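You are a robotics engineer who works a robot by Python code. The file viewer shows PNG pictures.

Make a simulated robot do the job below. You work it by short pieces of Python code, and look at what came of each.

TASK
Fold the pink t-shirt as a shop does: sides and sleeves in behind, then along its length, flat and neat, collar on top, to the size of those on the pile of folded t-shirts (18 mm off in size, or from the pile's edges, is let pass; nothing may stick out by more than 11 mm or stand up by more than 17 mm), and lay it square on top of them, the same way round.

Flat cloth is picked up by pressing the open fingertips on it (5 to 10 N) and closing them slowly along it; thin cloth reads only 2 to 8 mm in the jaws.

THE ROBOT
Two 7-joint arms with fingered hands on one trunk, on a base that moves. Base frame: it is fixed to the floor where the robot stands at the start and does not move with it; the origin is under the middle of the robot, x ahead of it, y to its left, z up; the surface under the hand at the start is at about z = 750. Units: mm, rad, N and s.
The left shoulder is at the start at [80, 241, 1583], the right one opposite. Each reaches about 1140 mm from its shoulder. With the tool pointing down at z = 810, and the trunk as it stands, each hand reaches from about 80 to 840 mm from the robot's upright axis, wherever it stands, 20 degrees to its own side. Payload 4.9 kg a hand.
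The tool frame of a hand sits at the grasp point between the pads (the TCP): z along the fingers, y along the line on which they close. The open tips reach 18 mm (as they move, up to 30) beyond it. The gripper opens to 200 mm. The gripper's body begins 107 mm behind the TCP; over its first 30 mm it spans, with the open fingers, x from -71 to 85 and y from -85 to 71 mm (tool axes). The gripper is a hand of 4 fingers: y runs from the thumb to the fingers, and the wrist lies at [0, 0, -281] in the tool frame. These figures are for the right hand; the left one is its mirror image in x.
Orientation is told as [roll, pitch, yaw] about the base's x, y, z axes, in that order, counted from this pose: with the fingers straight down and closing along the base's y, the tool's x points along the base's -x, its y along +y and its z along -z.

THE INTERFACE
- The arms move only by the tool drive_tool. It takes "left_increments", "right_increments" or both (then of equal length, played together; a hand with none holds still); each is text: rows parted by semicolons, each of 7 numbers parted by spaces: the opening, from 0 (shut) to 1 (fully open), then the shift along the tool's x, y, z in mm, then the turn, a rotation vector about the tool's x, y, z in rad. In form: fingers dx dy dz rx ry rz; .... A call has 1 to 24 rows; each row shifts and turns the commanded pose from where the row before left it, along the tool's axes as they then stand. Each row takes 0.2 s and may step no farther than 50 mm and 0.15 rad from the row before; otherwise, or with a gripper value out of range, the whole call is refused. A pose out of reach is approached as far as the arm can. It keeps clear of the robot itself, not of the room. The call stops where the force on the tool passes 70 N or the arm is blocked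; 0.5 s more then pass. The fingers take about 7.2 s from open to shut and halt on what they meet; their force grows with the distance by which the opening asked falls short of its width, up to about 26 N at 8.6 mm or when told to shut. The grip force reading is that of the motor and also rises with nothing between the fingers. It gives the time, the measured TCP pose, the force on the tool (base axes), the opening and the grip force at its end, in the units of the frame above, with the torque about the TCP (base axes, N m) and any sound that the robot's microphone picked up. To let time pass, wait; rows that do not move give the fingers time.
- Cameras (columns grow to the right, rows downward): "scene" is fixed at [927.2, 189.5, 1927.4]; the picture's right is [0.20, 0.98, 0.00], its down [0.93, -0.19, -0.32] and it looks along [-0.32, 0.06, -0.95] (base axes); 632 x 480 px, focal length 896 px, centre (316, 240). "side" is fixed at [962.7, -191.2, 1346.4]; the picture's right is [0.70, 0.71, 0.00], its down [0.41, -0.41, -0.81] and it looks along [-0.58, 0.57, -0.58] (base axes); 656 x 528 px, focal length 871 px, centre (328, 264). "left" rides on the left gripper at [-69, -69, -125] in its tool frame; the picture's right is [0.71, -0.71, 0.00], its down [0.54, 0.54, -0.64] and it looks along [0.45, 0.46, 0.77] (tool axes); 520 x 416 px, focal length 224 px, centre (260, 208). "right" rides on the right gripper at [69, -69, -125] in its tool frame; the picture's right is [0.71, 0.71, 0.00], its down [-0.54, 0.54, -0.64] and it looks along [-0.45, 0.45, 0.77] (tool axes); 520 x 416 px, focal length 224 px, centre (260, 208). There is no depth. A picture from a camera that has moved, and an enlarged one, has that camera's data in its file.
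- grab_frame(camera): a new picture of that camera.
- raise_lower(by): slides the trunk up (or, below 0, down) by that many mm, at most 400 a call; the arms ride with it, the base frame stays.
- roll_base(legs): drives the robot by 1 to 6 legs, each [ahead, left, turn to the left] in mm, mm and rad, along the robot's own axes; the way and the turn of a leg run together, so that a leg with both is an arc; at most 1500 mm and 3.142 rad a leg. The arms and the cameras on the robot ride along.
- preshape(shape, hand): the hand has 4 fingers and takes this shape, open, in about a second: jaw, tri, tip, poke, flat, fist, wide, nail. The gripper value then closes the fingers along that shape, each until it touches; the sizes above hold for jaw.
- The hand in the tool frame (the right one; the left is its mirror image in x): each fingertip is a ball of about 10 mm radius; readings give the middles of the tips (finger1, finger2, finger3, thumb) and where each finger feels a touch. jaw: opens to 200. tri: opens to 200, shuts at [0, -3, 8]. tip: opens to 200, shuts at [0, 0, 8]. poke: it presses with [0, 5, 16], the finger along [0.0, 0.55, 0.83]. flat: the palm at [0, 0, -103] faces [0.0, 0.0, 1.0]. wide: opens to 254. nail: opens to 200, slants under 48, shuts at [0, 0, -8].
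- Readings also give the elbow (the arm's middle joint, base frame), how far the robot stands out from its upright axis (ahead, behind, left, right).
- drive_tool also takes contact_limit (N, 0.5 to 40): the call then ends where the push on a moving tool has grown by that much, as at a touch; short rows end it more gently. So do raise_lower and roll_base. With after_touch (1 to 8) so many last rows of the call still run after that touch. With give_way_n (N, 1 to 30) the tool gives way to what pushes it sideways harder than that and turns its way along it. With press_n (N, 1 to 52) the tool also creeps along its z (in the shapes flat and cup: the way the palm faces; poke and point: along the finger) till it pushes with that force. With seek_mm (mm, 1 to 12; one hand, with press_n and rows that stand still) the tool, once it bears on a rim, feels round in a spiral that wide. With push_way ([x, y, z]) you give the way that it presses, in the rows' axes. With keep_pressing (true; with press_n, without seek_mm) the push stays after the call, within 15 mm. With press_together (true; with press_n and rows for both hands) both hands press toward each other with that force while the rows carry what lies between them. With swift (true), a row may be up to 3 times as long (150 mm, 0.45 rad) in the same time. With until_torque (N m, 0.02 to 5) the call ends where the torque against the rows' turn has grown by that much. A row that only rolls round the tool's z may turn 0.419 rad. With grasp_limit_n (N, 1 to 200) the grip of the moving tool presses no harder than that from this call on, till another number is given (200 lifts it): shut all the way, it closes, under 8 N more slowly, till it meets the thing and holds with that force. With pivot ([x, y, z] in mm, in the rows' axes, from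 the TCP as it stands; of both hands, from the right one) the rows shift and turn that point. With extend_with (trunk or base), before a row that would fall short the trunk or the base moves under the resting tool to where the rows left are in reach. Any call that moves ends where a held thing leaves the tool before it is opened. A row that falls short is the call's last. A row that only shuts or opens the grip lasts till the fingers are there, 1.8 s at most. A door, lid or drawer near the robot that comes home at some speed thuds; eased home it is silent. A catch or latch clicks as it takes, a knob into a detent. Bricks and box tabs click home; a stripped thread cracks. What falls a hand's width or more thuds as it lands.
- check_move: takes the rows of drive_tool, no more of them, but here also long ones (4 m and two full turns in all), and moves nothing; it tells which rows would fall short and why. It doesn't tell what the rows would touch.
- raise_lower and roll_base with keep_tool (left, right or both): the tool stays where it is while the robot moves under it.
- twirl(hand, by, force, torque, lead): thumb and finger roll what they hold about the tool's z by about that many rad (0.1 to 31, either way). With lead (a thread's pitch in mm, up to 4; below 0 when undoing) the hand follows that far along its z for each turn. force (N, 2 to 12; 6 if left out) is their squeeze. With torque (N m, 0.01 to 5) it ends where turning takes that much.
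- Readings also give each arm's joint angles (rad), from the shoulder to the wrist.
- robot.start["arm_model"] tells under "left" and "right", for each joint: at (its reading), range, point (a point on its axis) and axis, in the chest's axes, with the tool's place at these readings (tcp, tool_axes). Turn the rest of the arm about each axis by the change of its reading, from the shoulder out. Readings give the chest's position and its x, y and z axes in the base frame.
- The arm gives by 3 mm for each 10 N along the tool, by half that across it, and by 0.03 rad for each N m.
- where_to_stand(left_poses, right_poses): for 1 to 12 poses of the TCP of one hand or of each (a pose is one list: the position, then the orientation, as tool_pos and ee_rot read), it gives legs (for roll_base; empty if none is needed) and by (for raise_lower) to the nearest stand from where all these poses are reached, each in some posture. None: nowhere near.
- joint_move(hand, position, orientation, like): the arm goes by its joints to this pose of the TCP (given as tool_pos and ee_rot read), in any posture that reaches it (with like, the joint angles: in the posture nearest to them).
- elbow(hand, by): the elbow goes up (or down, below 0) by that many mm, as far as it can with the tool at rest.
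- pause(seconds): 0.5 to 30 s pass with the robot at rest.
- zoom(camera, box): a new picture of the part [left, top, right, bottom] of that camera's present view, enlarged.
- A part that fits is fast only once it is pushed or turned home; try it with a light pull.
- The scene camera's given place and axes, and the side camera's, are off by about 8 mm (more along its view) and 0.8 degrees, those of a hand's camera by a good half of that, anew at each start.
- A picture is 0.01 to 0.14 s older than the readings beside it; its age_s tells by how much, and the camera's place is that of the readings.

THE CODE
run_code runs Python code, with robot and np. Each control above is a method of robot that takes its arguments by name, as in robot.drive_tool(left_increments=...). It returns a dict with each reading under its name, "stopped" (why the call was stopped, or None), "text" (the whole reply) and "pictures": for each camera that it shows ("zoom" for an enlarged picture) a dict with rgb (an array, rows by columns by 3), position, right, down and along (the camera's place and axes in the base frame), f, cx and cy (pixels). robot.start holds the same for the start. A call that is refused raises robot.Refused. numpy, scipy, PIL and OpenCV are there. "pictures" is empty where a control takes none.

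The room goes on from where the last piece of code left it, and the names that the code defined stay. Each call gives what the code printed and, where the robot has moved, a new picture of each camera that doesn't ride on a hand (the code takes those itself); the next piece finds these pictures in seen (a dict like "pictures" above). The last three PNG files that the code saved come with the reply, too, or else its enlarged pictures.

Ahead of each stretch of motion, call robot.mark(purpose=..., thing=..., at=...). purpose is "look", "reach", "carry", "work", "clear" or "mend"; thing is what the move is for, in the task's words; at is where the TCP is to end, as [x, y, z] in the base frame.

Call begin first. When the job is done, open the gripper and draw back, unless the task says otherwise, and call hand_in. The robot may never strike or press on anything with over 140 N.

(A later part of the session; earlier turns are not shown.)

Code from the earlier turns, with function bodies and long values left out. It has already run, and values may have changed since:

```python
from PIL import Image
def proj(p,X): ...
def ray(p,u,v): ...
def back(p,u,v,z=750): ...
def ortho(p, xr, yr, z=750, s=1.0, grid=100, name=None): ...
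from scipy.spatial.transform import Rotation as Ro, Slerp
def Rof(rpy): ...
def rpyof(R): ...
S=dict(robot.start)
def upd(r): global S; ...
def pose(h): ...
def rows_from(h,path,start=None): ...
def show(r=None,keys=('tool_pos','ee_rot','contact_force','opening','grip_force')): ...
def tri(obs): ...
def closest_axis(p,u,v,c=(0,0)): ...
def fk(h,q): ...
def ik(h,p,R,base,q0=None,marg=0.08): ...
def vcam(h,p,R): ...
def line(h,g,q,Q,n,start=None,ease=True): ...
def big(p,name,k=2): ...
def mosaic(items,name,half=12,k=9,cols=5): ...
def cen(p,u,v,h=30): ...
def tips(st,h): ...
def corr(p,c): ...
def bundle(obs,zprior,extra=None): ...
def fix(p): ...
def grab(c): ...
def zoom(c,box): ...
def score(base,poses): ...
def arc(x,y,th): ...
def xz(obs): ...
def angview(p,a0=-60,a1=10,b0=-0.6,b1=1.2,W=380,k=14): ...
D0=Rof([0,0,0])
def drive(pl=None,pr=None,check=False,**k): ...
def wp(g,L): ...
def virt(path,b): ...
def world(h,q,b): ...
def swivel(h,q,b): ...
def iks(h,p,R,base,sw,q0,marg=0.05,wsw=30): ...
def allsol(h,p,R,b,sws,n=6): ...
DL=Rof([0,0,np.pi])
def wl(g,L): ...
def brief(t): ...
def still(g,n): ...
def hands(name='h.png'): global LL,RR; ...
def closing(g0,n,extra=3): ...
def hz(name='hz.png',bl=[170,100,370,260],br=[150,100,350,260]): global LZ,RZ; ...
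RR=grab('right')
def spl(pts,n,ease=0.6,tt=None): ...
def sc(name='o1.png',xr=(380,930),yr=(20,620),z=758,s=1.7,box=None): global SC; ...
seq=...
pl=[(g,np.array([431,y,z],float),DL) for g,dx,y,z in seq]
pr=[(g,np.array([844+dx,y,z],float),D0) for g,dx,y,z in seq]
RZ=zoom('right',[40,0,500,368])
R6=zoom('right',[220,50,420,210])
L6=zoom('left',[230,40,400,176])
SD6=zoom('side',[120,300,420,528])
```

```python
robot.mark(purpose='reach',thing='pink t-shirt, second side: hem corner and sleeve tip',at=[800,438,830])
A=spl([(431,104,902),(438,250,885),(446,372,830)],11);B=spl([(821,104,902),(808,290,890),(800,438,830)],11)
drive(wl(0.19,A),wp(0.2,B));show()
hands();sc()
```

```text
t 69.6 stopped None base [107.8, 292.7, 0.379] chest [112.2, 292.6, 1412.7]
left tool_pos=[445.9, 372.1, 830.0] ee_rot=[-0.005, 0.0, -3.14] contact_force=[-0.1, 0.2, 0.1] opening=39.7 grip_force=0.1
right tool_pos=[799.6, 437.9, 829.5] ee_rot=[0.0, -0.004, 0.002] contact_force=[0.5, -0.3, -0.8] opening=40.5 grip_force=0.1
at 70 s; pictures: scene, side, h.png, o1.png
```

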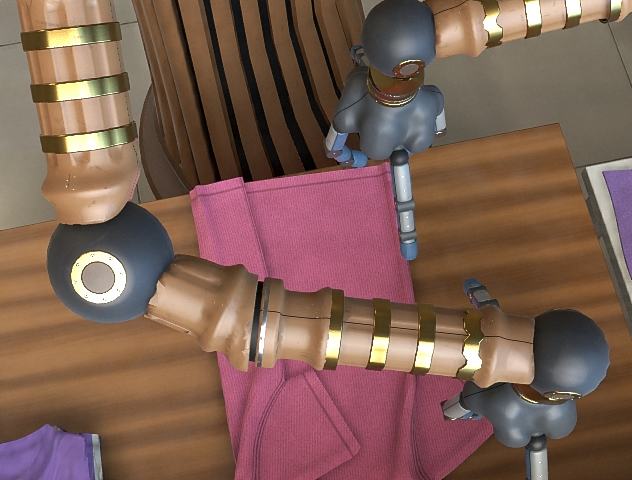

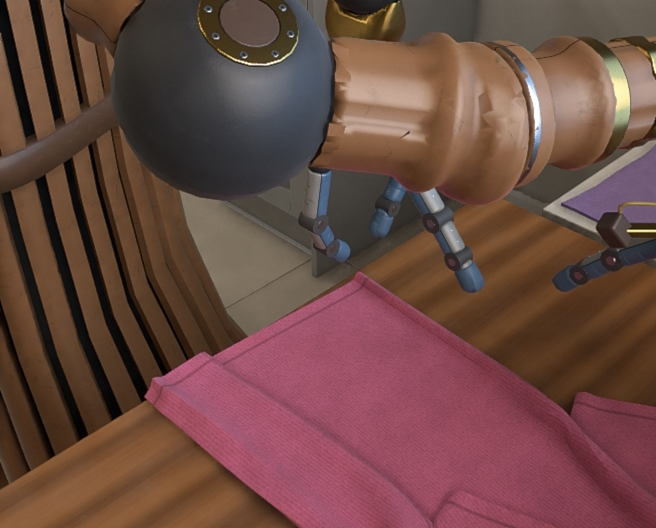

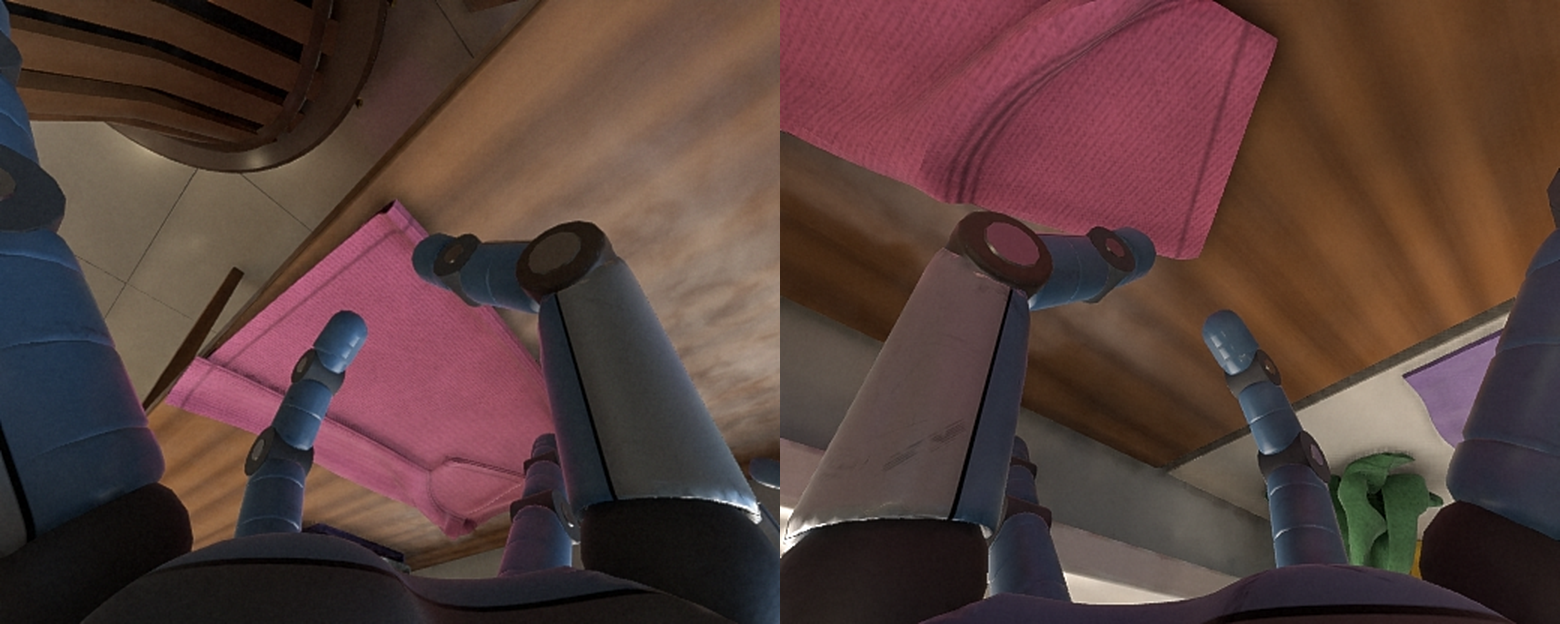

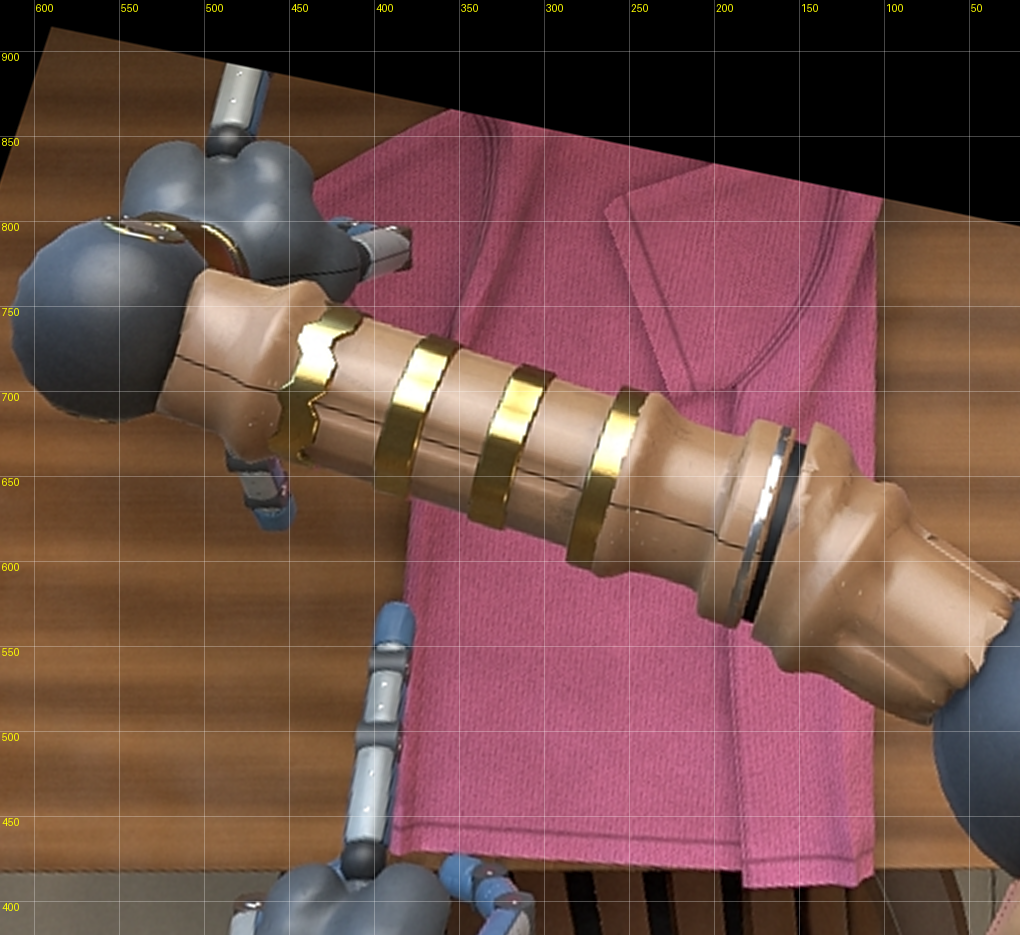

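```python
L7=zoom('left',[255,285,365,373]);big(L7,'l.png')
S7=zoom('scene',[210,350,380,480]);big(S7,'s.png',1)
L8=zoom('left',[215,105,325,193]);big(L8,'l2.png',1)
SD7=grab('side')
```

```text
at 70 s; pictures: l.png, s.png, l2.png
```

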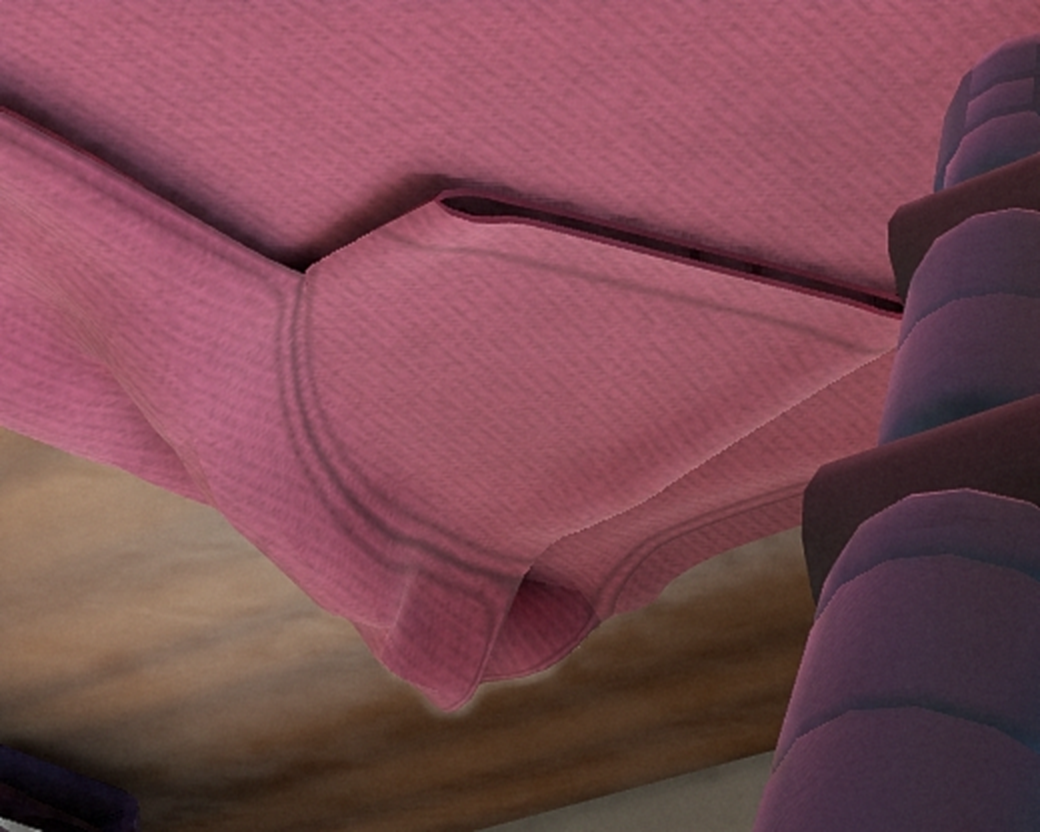

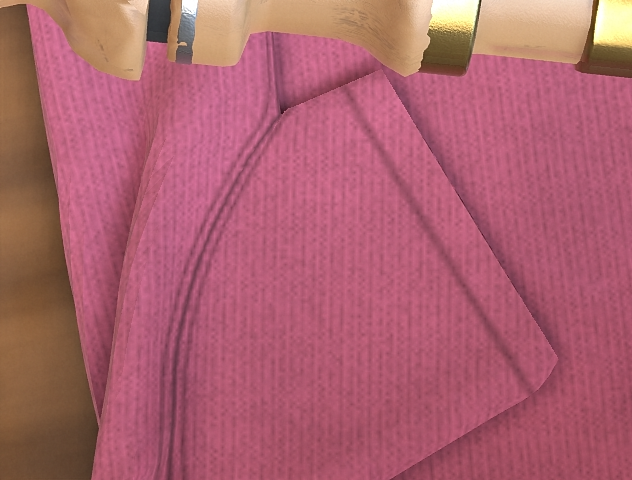

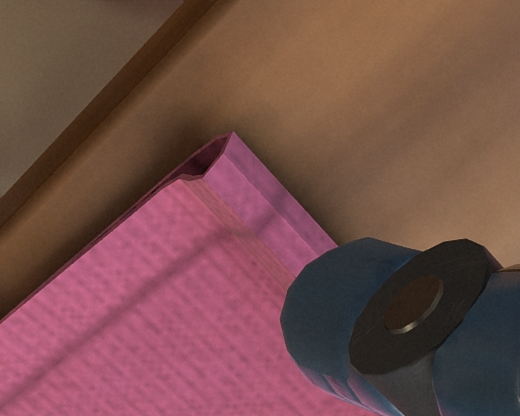

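```python
print('peak',tri([(fix(L7),445/2,712/2),(fix(R6),78/2,533/2)]))
print('armpit',tri([(fix(L7),305/2,273/2),(fix(R6),905/2,300/2),(fix(S7),283,113)]))
print('sleeve low corner',tri([(fix(L7),437/2,200/2),(fix(R6),1008/2,395/2),(fix(S7),383,70)]))
print('seam top',tri([(fix(L7),527/2,570/2),(fix(R6),190/2,578/2)]))
for uv in [(205,495),(260,560),(330,610),(365,640),(150,420)]:
    print(uv,[back(fix(L7),uv[0]/2,uv[1]/2,z).round(0).tolist() for z in (770,775,780,785,790)])
for uv in [(150,170),(128,250),(112,350),(100,440)]: print(uv,back(fix(S7),*uv,780).round(0))
```

```text
peak (array([859.9,  94.3, 786.2]), [0.3, 0.3])
armpit (array([704.4, 187.7, 763.5]), [1.1, 0.3, 0.8])
sleeve low corner (array([697.2, 224.5, 764. ]), [0.7, 1.1, 1.2])
seam top (array([857.8, 126.4, 764.4]), [0.9, 0.9])
(205, 495) [[756.0, 112.0, 770.0], [746.0, 121.0, 775.0], [736.0, 130.0, 780.0], [726.0, 139.0, 785.0], [715.0, 148.0, 790.0]]
(260, 560) [[793.0, 96.0, 770.0], [782.0, 106.0, 775.0], [771.0, 115.0, 780.0], [759.0, 124.0, 785.0], [748.0, 133.0, 790.0]]
(330, 610) [[829.0, 87.0, 770.0], [817.0, 97.0, 775.0], [804.0, 106.0, 780.0], [792.0, 116.0, 785.0], [780.0, 125.0, 790.0]]
(365, 640) [[850.0, 80.0, 770.0], [838.0, 90.0, 775.0], [825.0, 100.0, 780.0], [812.0, 109.0, 785.0], [799.0, 119.0, 790.0]]
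(150, 420) [[719.0, 130.0, 770.0], [710.0, 139.0, 775.0], [701.0, 147.0, 780.0], [692.0, 156.0, 785.0], [682.0, 164.0, 790.0]]
(150, 170) [718. 140. 780.]
(128, 250) [743. 127. 780.]
(112, 350) [775. 116. 780.]
(100, 440) [804. 107. 780.]
at 70 s; pictures: none, as the robot has not moved
```

```python
robot.mark(purpose='mend',thing='pink t-shirt, smooth the first sleeve',at=[800,236,774])
B=spl([(800,438,830),(800,330,828),(800,245,805),(800,236,781)],11)
drive(pr=wp(0.07,B));show()
drive(pr=wp(0.07,[(800,236,778),(800,236,776),(800,236,774.5),(800,236,774),(800,236,774),(800,236,774)]));show();print(S['right_fingertips'],S.get('right_mean force'))
Sa=zoom('scene',[200,330,400,480]);big(Sa,'s.png',1)
Ra=grab('right');La=zoom('left',[255,285,365,373]);big(La,'l.png',1);big(Ra,'r.png')
```

```text
t 72.3 stopped None base [107.9, 292.7, 0.379] chest [112.0, 291.7, 1412.9]
left tool_pos=[446.2, 371.9, 830.5] ee_rot=[-0.005, 0.0, -3.14] contact_force=[-0.1, 0.5, -0.1] opening=39.7 grip_force=0.1
right tool_pos=[800.0, 235.9, 780.9] ee_rot=[0.002, 0.007, 0.002] contact_force=[-1.6, -0.2, -1.1] opening=15.0 grip_force=0.0
t 73.7 stopped None base [107.9, 292.7, 0.379] chest [111.9, 291.6, 1413.3]
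left tool_pos=[446.1, 371.8, 830.4] ee_rot=[-0.005, 0.0, -3.14] contact_force=[-0.1, 0.5, -0.1] opening=39.7 grip_force=0.1
right tool_pos=[800.0, 236.0, 774.0] ee_rot=[0.0, 0.0, 0.002] contact_force=[-0.7, -0.5, -1.4] opening=15.2 grip_force=0.0
[[146.2, -0.4, -13.4], [-0.3, 16.6, 8.3], [-145.5, 0.3, -12.5], [0.7, -16.7, 7.1]] [-0.64, -0.45, -1.62]
at 74 s; pictures: scene, side, s.png, l.png, r.png
```

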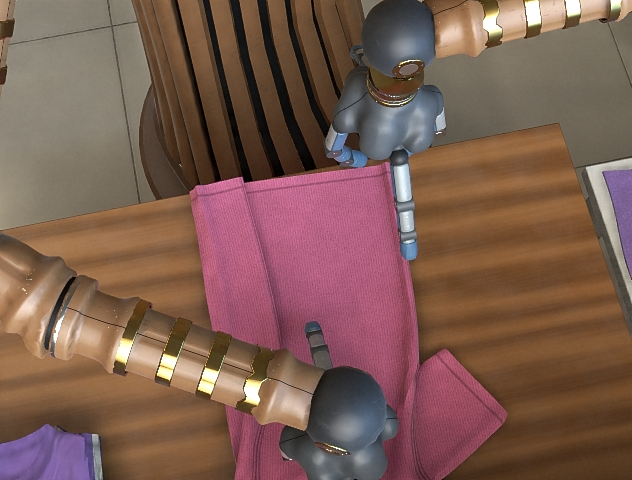

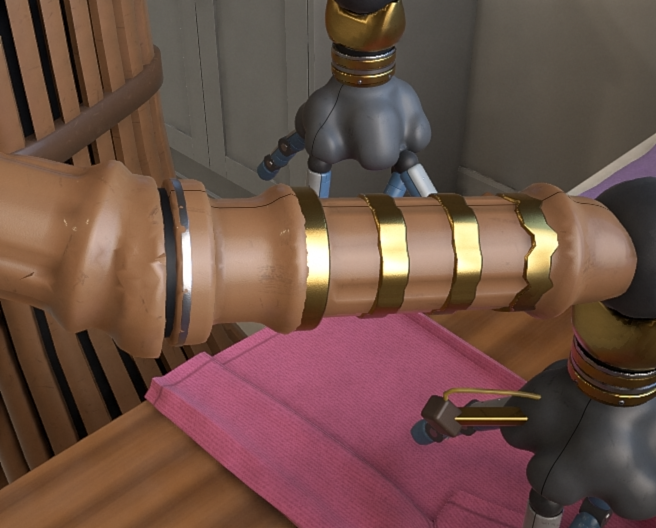

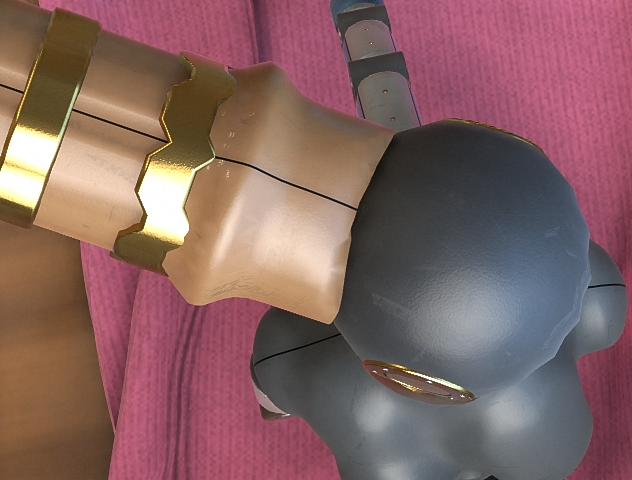

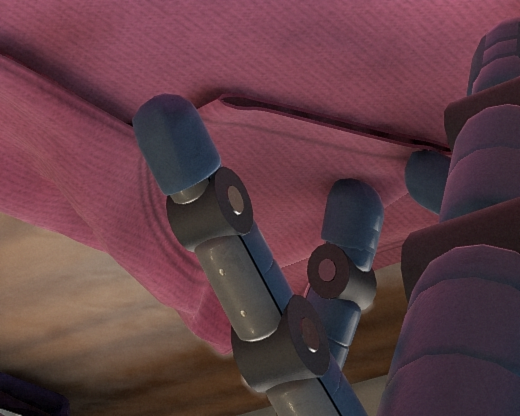

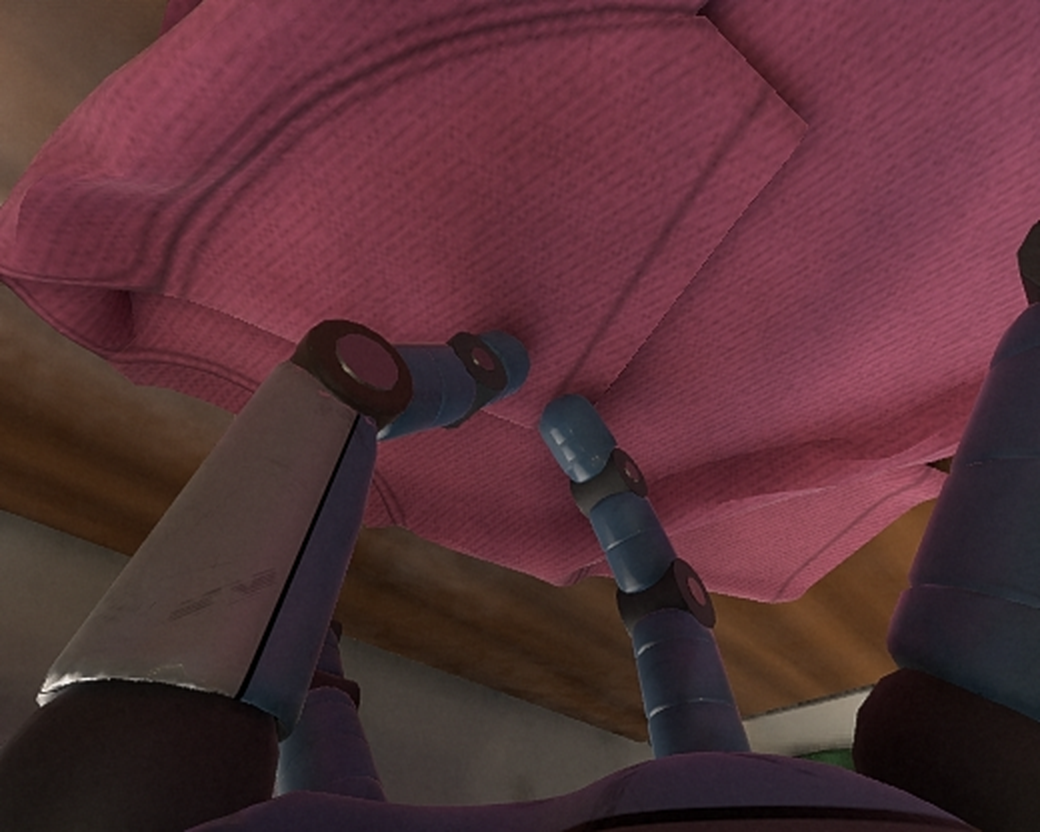

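```python
def cmp(a,b,xr,yr,z=763,s=2.4,name='c.png',grid=20):
    A=ortho(fix(a),xr,yr,z=z,s=s,grid=grid);B=ortho(fix(b),xr,yr,z=z,s=s,grid=grid)
    I=Image.new('RGB',(A.width*2,A.height));I.paste(A,(0,0));I.paste(B,(A.width,0));I.save(name)
drive(pr=wp(0.07,[(800,236,773),(799,237.5,773),(797.5,239.5,773),(796,241.5,773),(795,243,773),(795,243,773)]));show()
Rb_=grab('right');cmp(Ra,Rb_,(660,930),(70,350),s=2.7)
```

```text
t 75.8 stopped None base [107.9, 292.7, 0.379] chest [111.9, 291.6, 1413.3]
left tool_pos=[446.1, 371.8, 830.4] ee_rot=[-0.005, 0.0, -3.14] contact_force=[-0.1, 0.4, -0.1] opening=39.7 grip_force=0.1
right tool_pos=[794.6, 243.5, 772.9] ee_rot=[0.0, 0.0, -0.007] contact_force=[-0.8, -2.1, 0.7] opening=15.0 grip_force=0.1
at 76 s; pictures: scene, side, c.png
```

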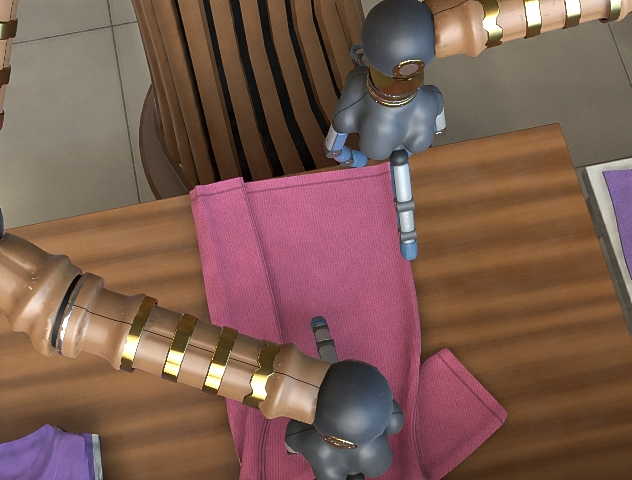

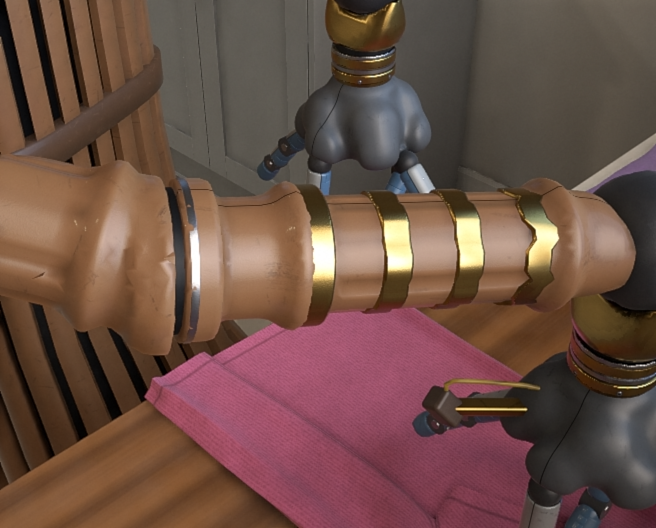

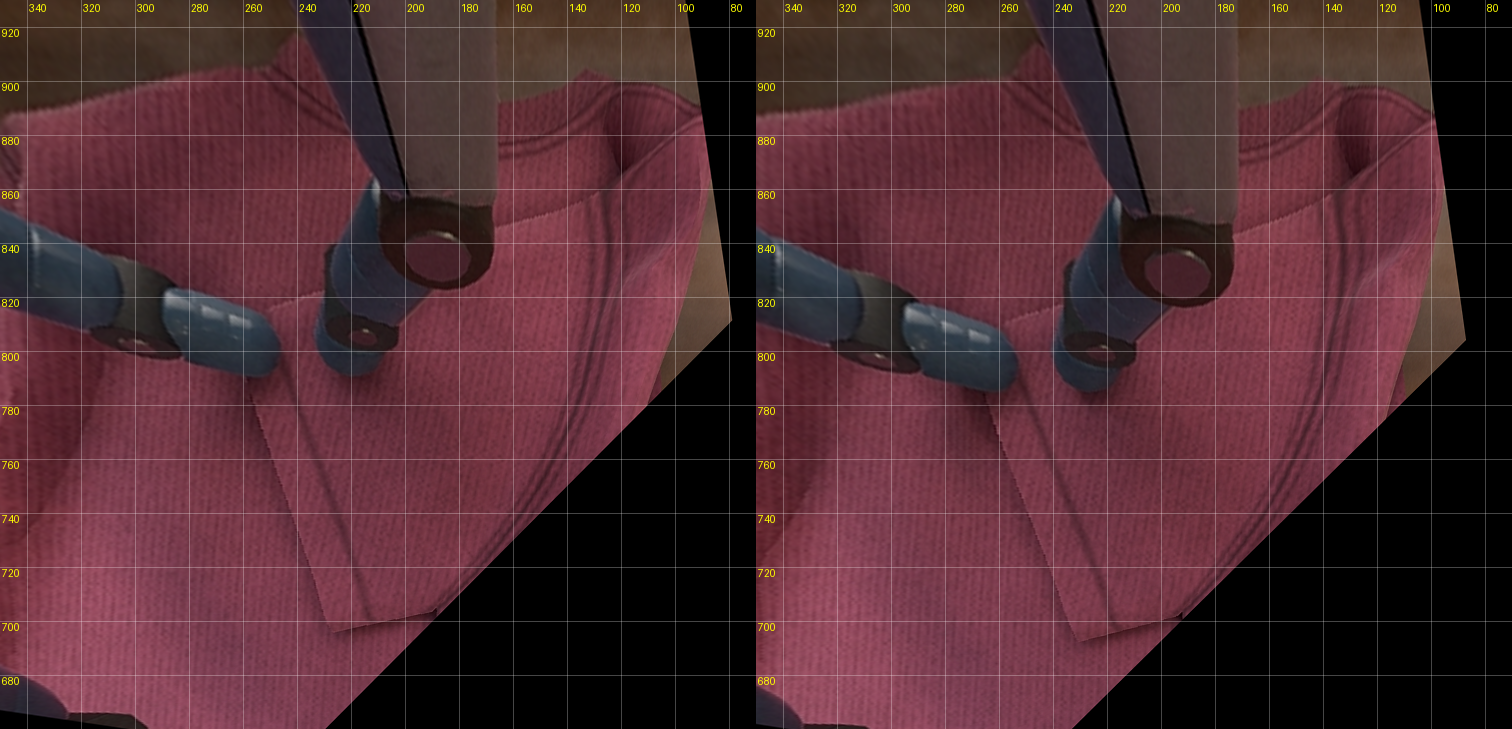

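```python
drive(pr=wp(0.07,[(794.6,243.5,774.3),(794.6,243.5,774.3),(793.5,245,774.3),(792,247,774.3),(790.5,249.5,774.3),(790.5,249.5,774.3)]));show()
Rc=grab('right');cmp(Rb_,Rc,(660,930),(70,350),s=2.7)
```

```text
t 77.5 stopped None base [107.9, 292.7, 0.379] chest [111.9, 291.7, 1413.3]
left tool_pos=[446.1, 371.8, 830.4] ee_rot=[-0.005, 0.0, -3.14] contact_force=[-0.1, 0.4, -0.1] opening=39.7 grip_force=0.1
right tool_pos=[790.9, 249.9, 774.3] ee_rot=[-0.002, -0.007, 0.003] contact_force=[-0.5, -1.1, -0.9] opening=15.2 grip_force=0.0
at 77 s; pictures: scene, side, c.png
```

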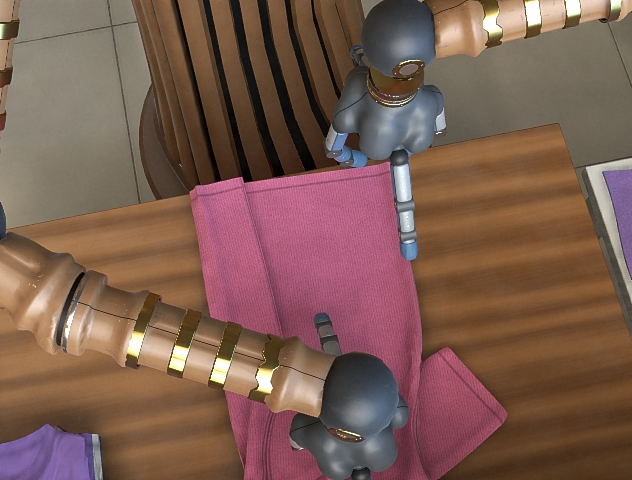

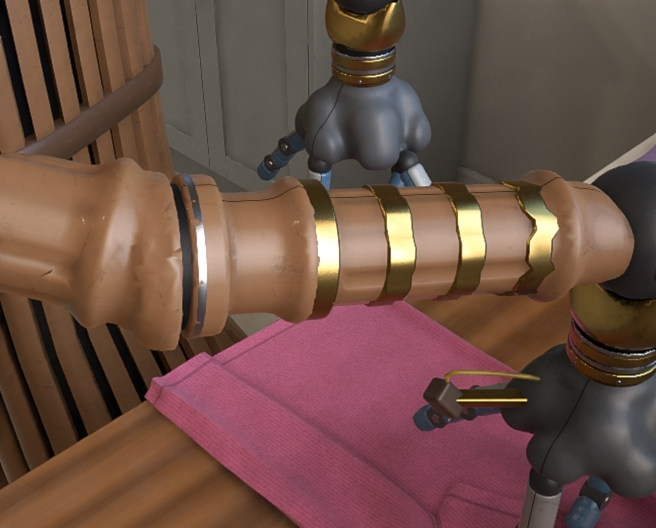

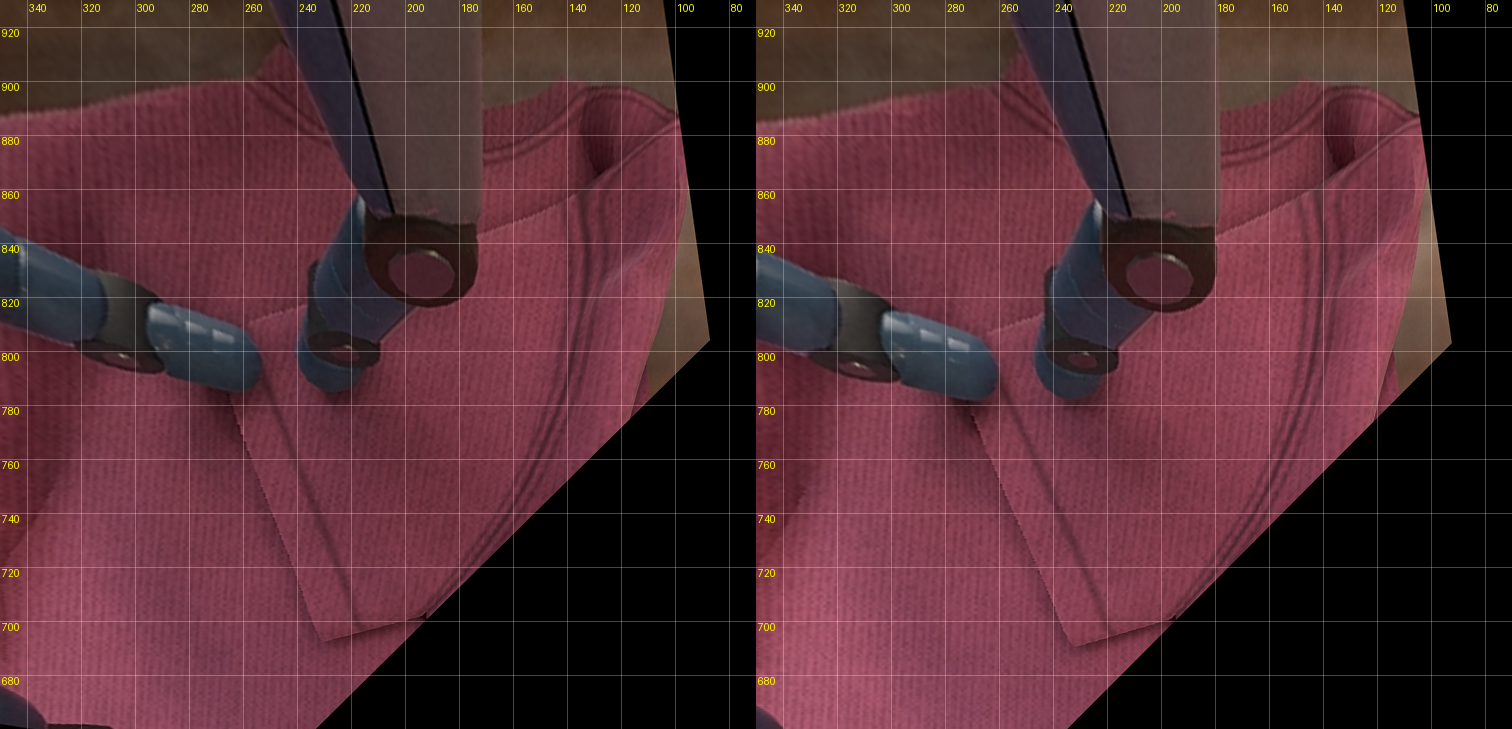

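```python
drive(pr=wp(0.07,[(790.9,249.9,775.9),(790.9,249.9,775.9),(789.5,251.5,775.9),(788,253.5,775.9),(786.5,255.5,775.9),(786.5,255.5,775.9)]));show()
Rd=grab('right');cmp(Rc,Rd,(660,930),(70,350),s=2.7)
```

```text
t 79.0 stopped None base [107.9, 292.7, 0.379] chest [111.9, 291.7, 1413.3]
left tool_pos=[446.2, 371.8, 830.4] ee_rot=[-0.005, 0.0, -3.14] contact_force=[-0.1, 0.4, -0.1] opening=39.7 grip_force=0.0
right tool_pos=[786.2, 255.1, 775.2] ee_rot=[0.002, 0.003, 0.003] contact_force=[0.6, -1.5, -1.8] opening=13.9 grip_force=0.1
at 79 s; pictures: scene, side, c.png
```

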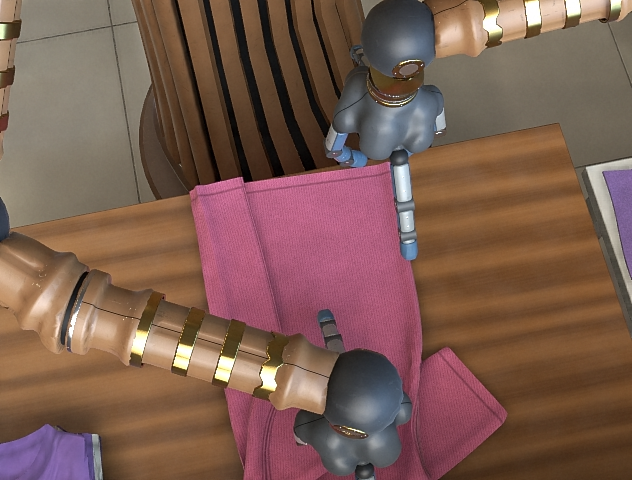

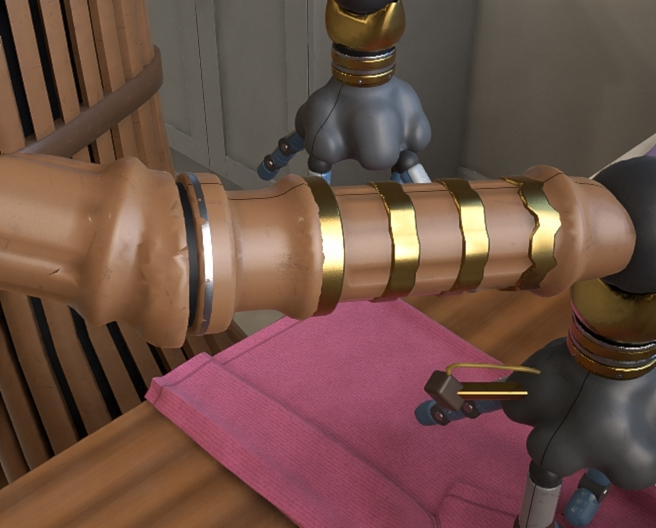

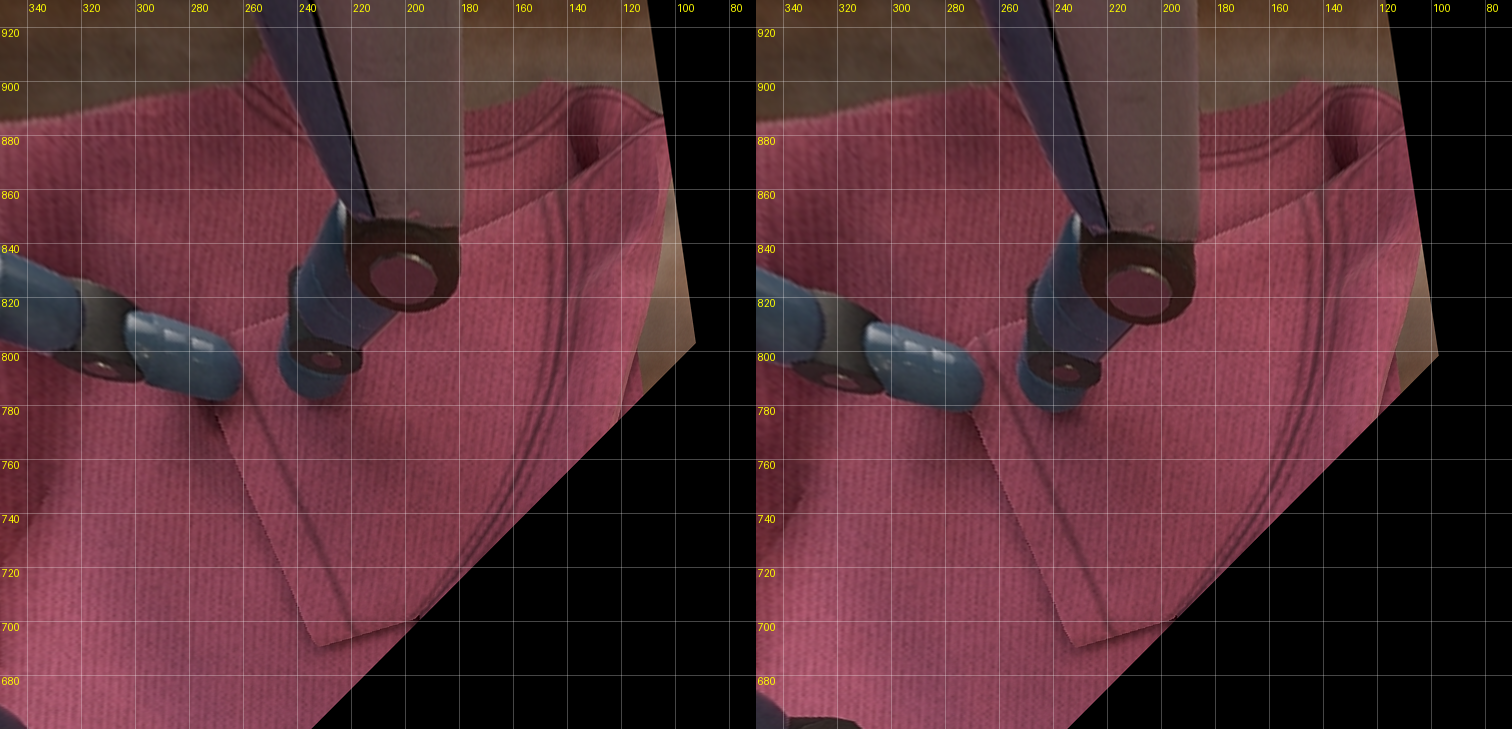

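```python
yaw=np.radians(35);ey=np.array([-np.sin(yaw),np.cos(yaw),0])
pin=np.array([871,154,0.]);half=46
Rsp=Ro.from_euler('z',yaw).as_matrix()@Ro.from_euler('x',0.026).as_matrix()@D0
c=pin+ey*half;g=(2*half-20)/200
p0,Ra0=pose('right');sl=Slerp([0,1],Ro.from_matrix([Ra0,Rsp]))
B=spl([p0,(p0[0]+4,p0[1]-5,788),((p0[0]+c[0])/2,(p0[1]+c[1])/2,798),(c[0],c[1],794),(c[0],c[1],781)],13,ease=0.3)
pr=[(0.07 if i<1 else g,B[i],sl(np.clip((i-0.5)/9,0,1)).as_matrix()) for i in range(13)]
robot.mark(purpose='mend',thing='pink t-shirt, smooth the first sleeve',at=[float(c[0]),float(c[1]),772])
drive(pr=pr);show();print(S['right_fingertips'],np.round(tips(S,'right'),1))
Re=grab('right');big(Re,'r.png');ortho(fix(Re),(700,930),(70,350),z=761,s=2.7,grid=20,name='o1.png')
```

```text
t 82.1 stopped None base [107.9, 292.7, 0.379] chest [112.3, 291.4, 1412.9]
left tool_pos=[446.2, 371.8, 830.4] ee_rot=[-0.005, 0.0, -3.14] contact_force=[-0.1, 0.4, -0.1] opening=39.7 grip_force=0.2
right tool_pos=[844.7, 191.1, 781.6] ee_rot=[0.026, 0.007, 0.607] contact_force=[-0.2, 0.2, -0.1] opening=71.4 grip_force=0.1
[[143.5, -0.2, -11.1], [0.4, 46.5, 8.0], [-145.5, 0.3, -12.5], [-0.2, -46.0, 7.8]] [[727.2 108.9 793.7]
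 [817.7 229.2 774.8]
 [964.3 274.1 793.1]
 [870.9 153.6 772.6]]
at 82 s; pictures: scene, side, r.png, o1.png
```

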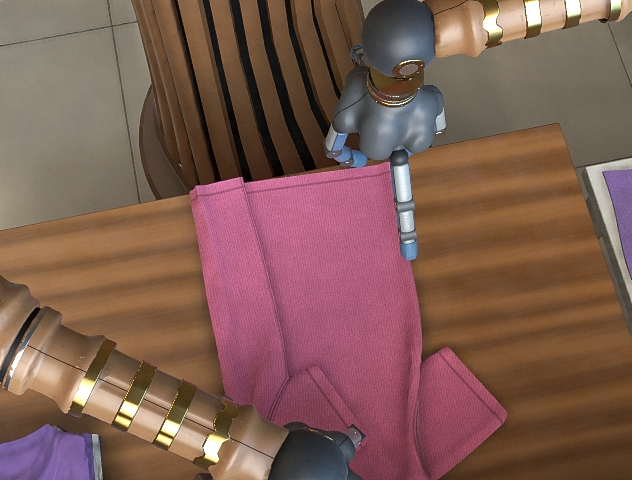

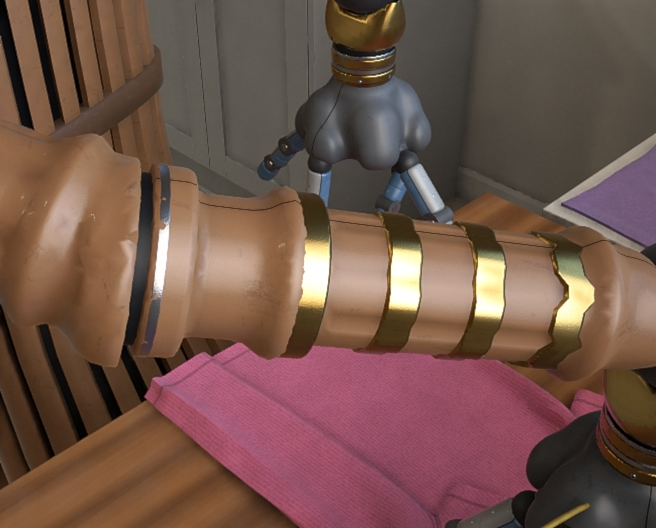

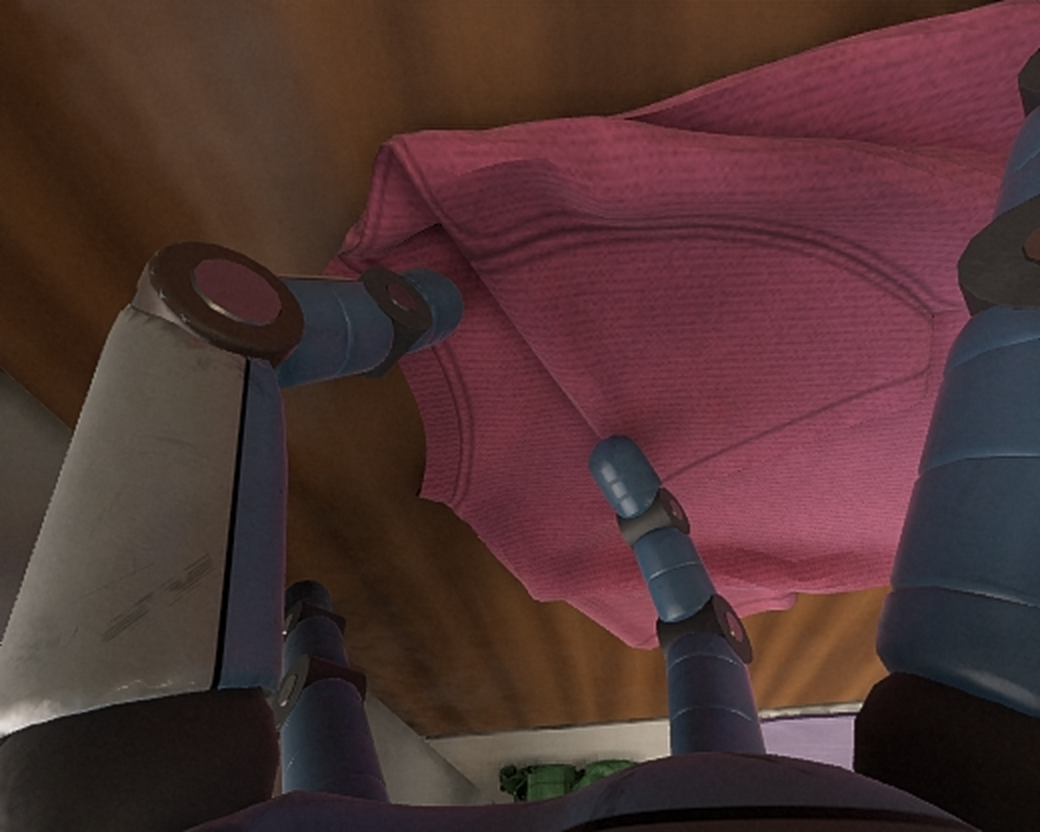

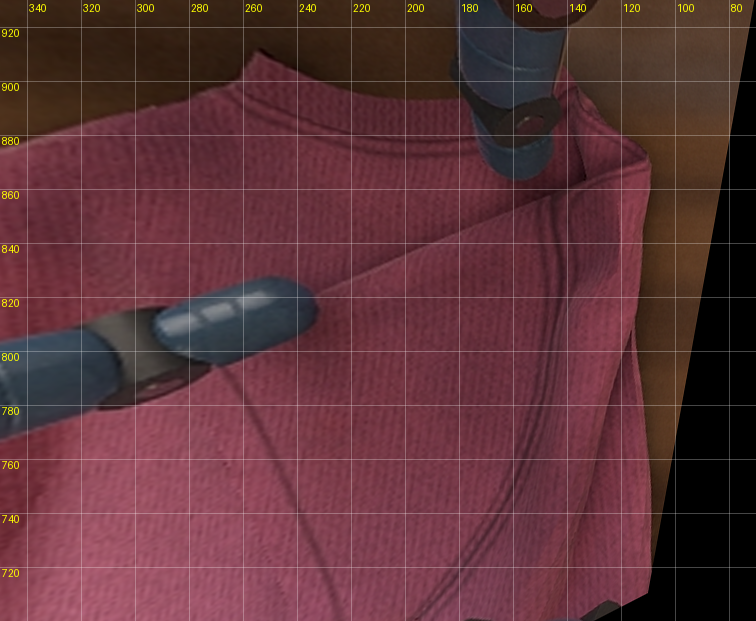

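```python
yaw=np.radians(39);ey=np.array([-np.sin(yaw),np.cos(yaw),0])
pin=np.array([869,153,0.]);half=48.5
Rsp=Ro.from_euler('z',yaw).as_matrix()@Ro.from_euler('x',0.026).as_matrix()@D0
c=pin+ey*half;g=(2*half-20)/200
pr=[(g,np.array([c[0],c[1],z]),Rsp) for z in (780,777,774,772,771,771)]
drive(pr=pr);show();print(S['right_fingertips'])
n=7;pr=[(g+14/200*min(1,(i+1)/n),np.array([c[0],c[1],771])+ey*7*min(1,(i+1)/n),Rsp) for i in range(n+1)]
drive(pr=pr);show();print(S['right_fingertips'])
Rf=grab('right');cmp(Re,Rf,(680,930),(70,330),s=2.9,z=762);big(Rf,'r.png')
```

```text
t 83.3 stopped None base [107.9, 292.7, 0.379] chest [111.8, 291.5, 1412.9]
left tool_pos=[446.0, 371.9, 830.5] ee_rot=[-0.005, 0.0, -3.14] contact_force=[-0.1, 0.3, -0.1] opening=39.7 grip_force=0.0
right tool_pos=[838.6, 190.8, 771.7] ee_rot=[0.026, -0.005, 0.679] contact_force=[-0.8, -1.5, 1.8] opening=76.8 grip_force=0.0
[[143.5, -0.2, -11.1], [-1.0, 47.9, 7.6], [-145.5, 0.3, -12.5], [-0.1, -48.1, 8.0]]
t 85.4 stopped None base [107.9, 292.7, 0.379] chest [112.0, 291.4, 1413.0]
left tool_pos=[446.2, 371.8, 830.4] ee_rot=[-0.005, 0.0, -3.14] contact_force=[-0.1, 0.3, 0.0] opening=39.7 grip_force=0.0
right tool_pos=[834.1, 196.0, 770.4] ee_rot=[0.025, -0.004, 0.679] contact_force=[-0.3, -0.9, -0.8] opening=83.4 grip_force=8.6
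[[139.5, -0.3, -8.2], [-0.2, 45.8, 5.8], [-142.1, 0.3, -10.2], [0.5, -47.0, 6.6]]
at 85 s; pictures: scene, side, c.png, r.png
```

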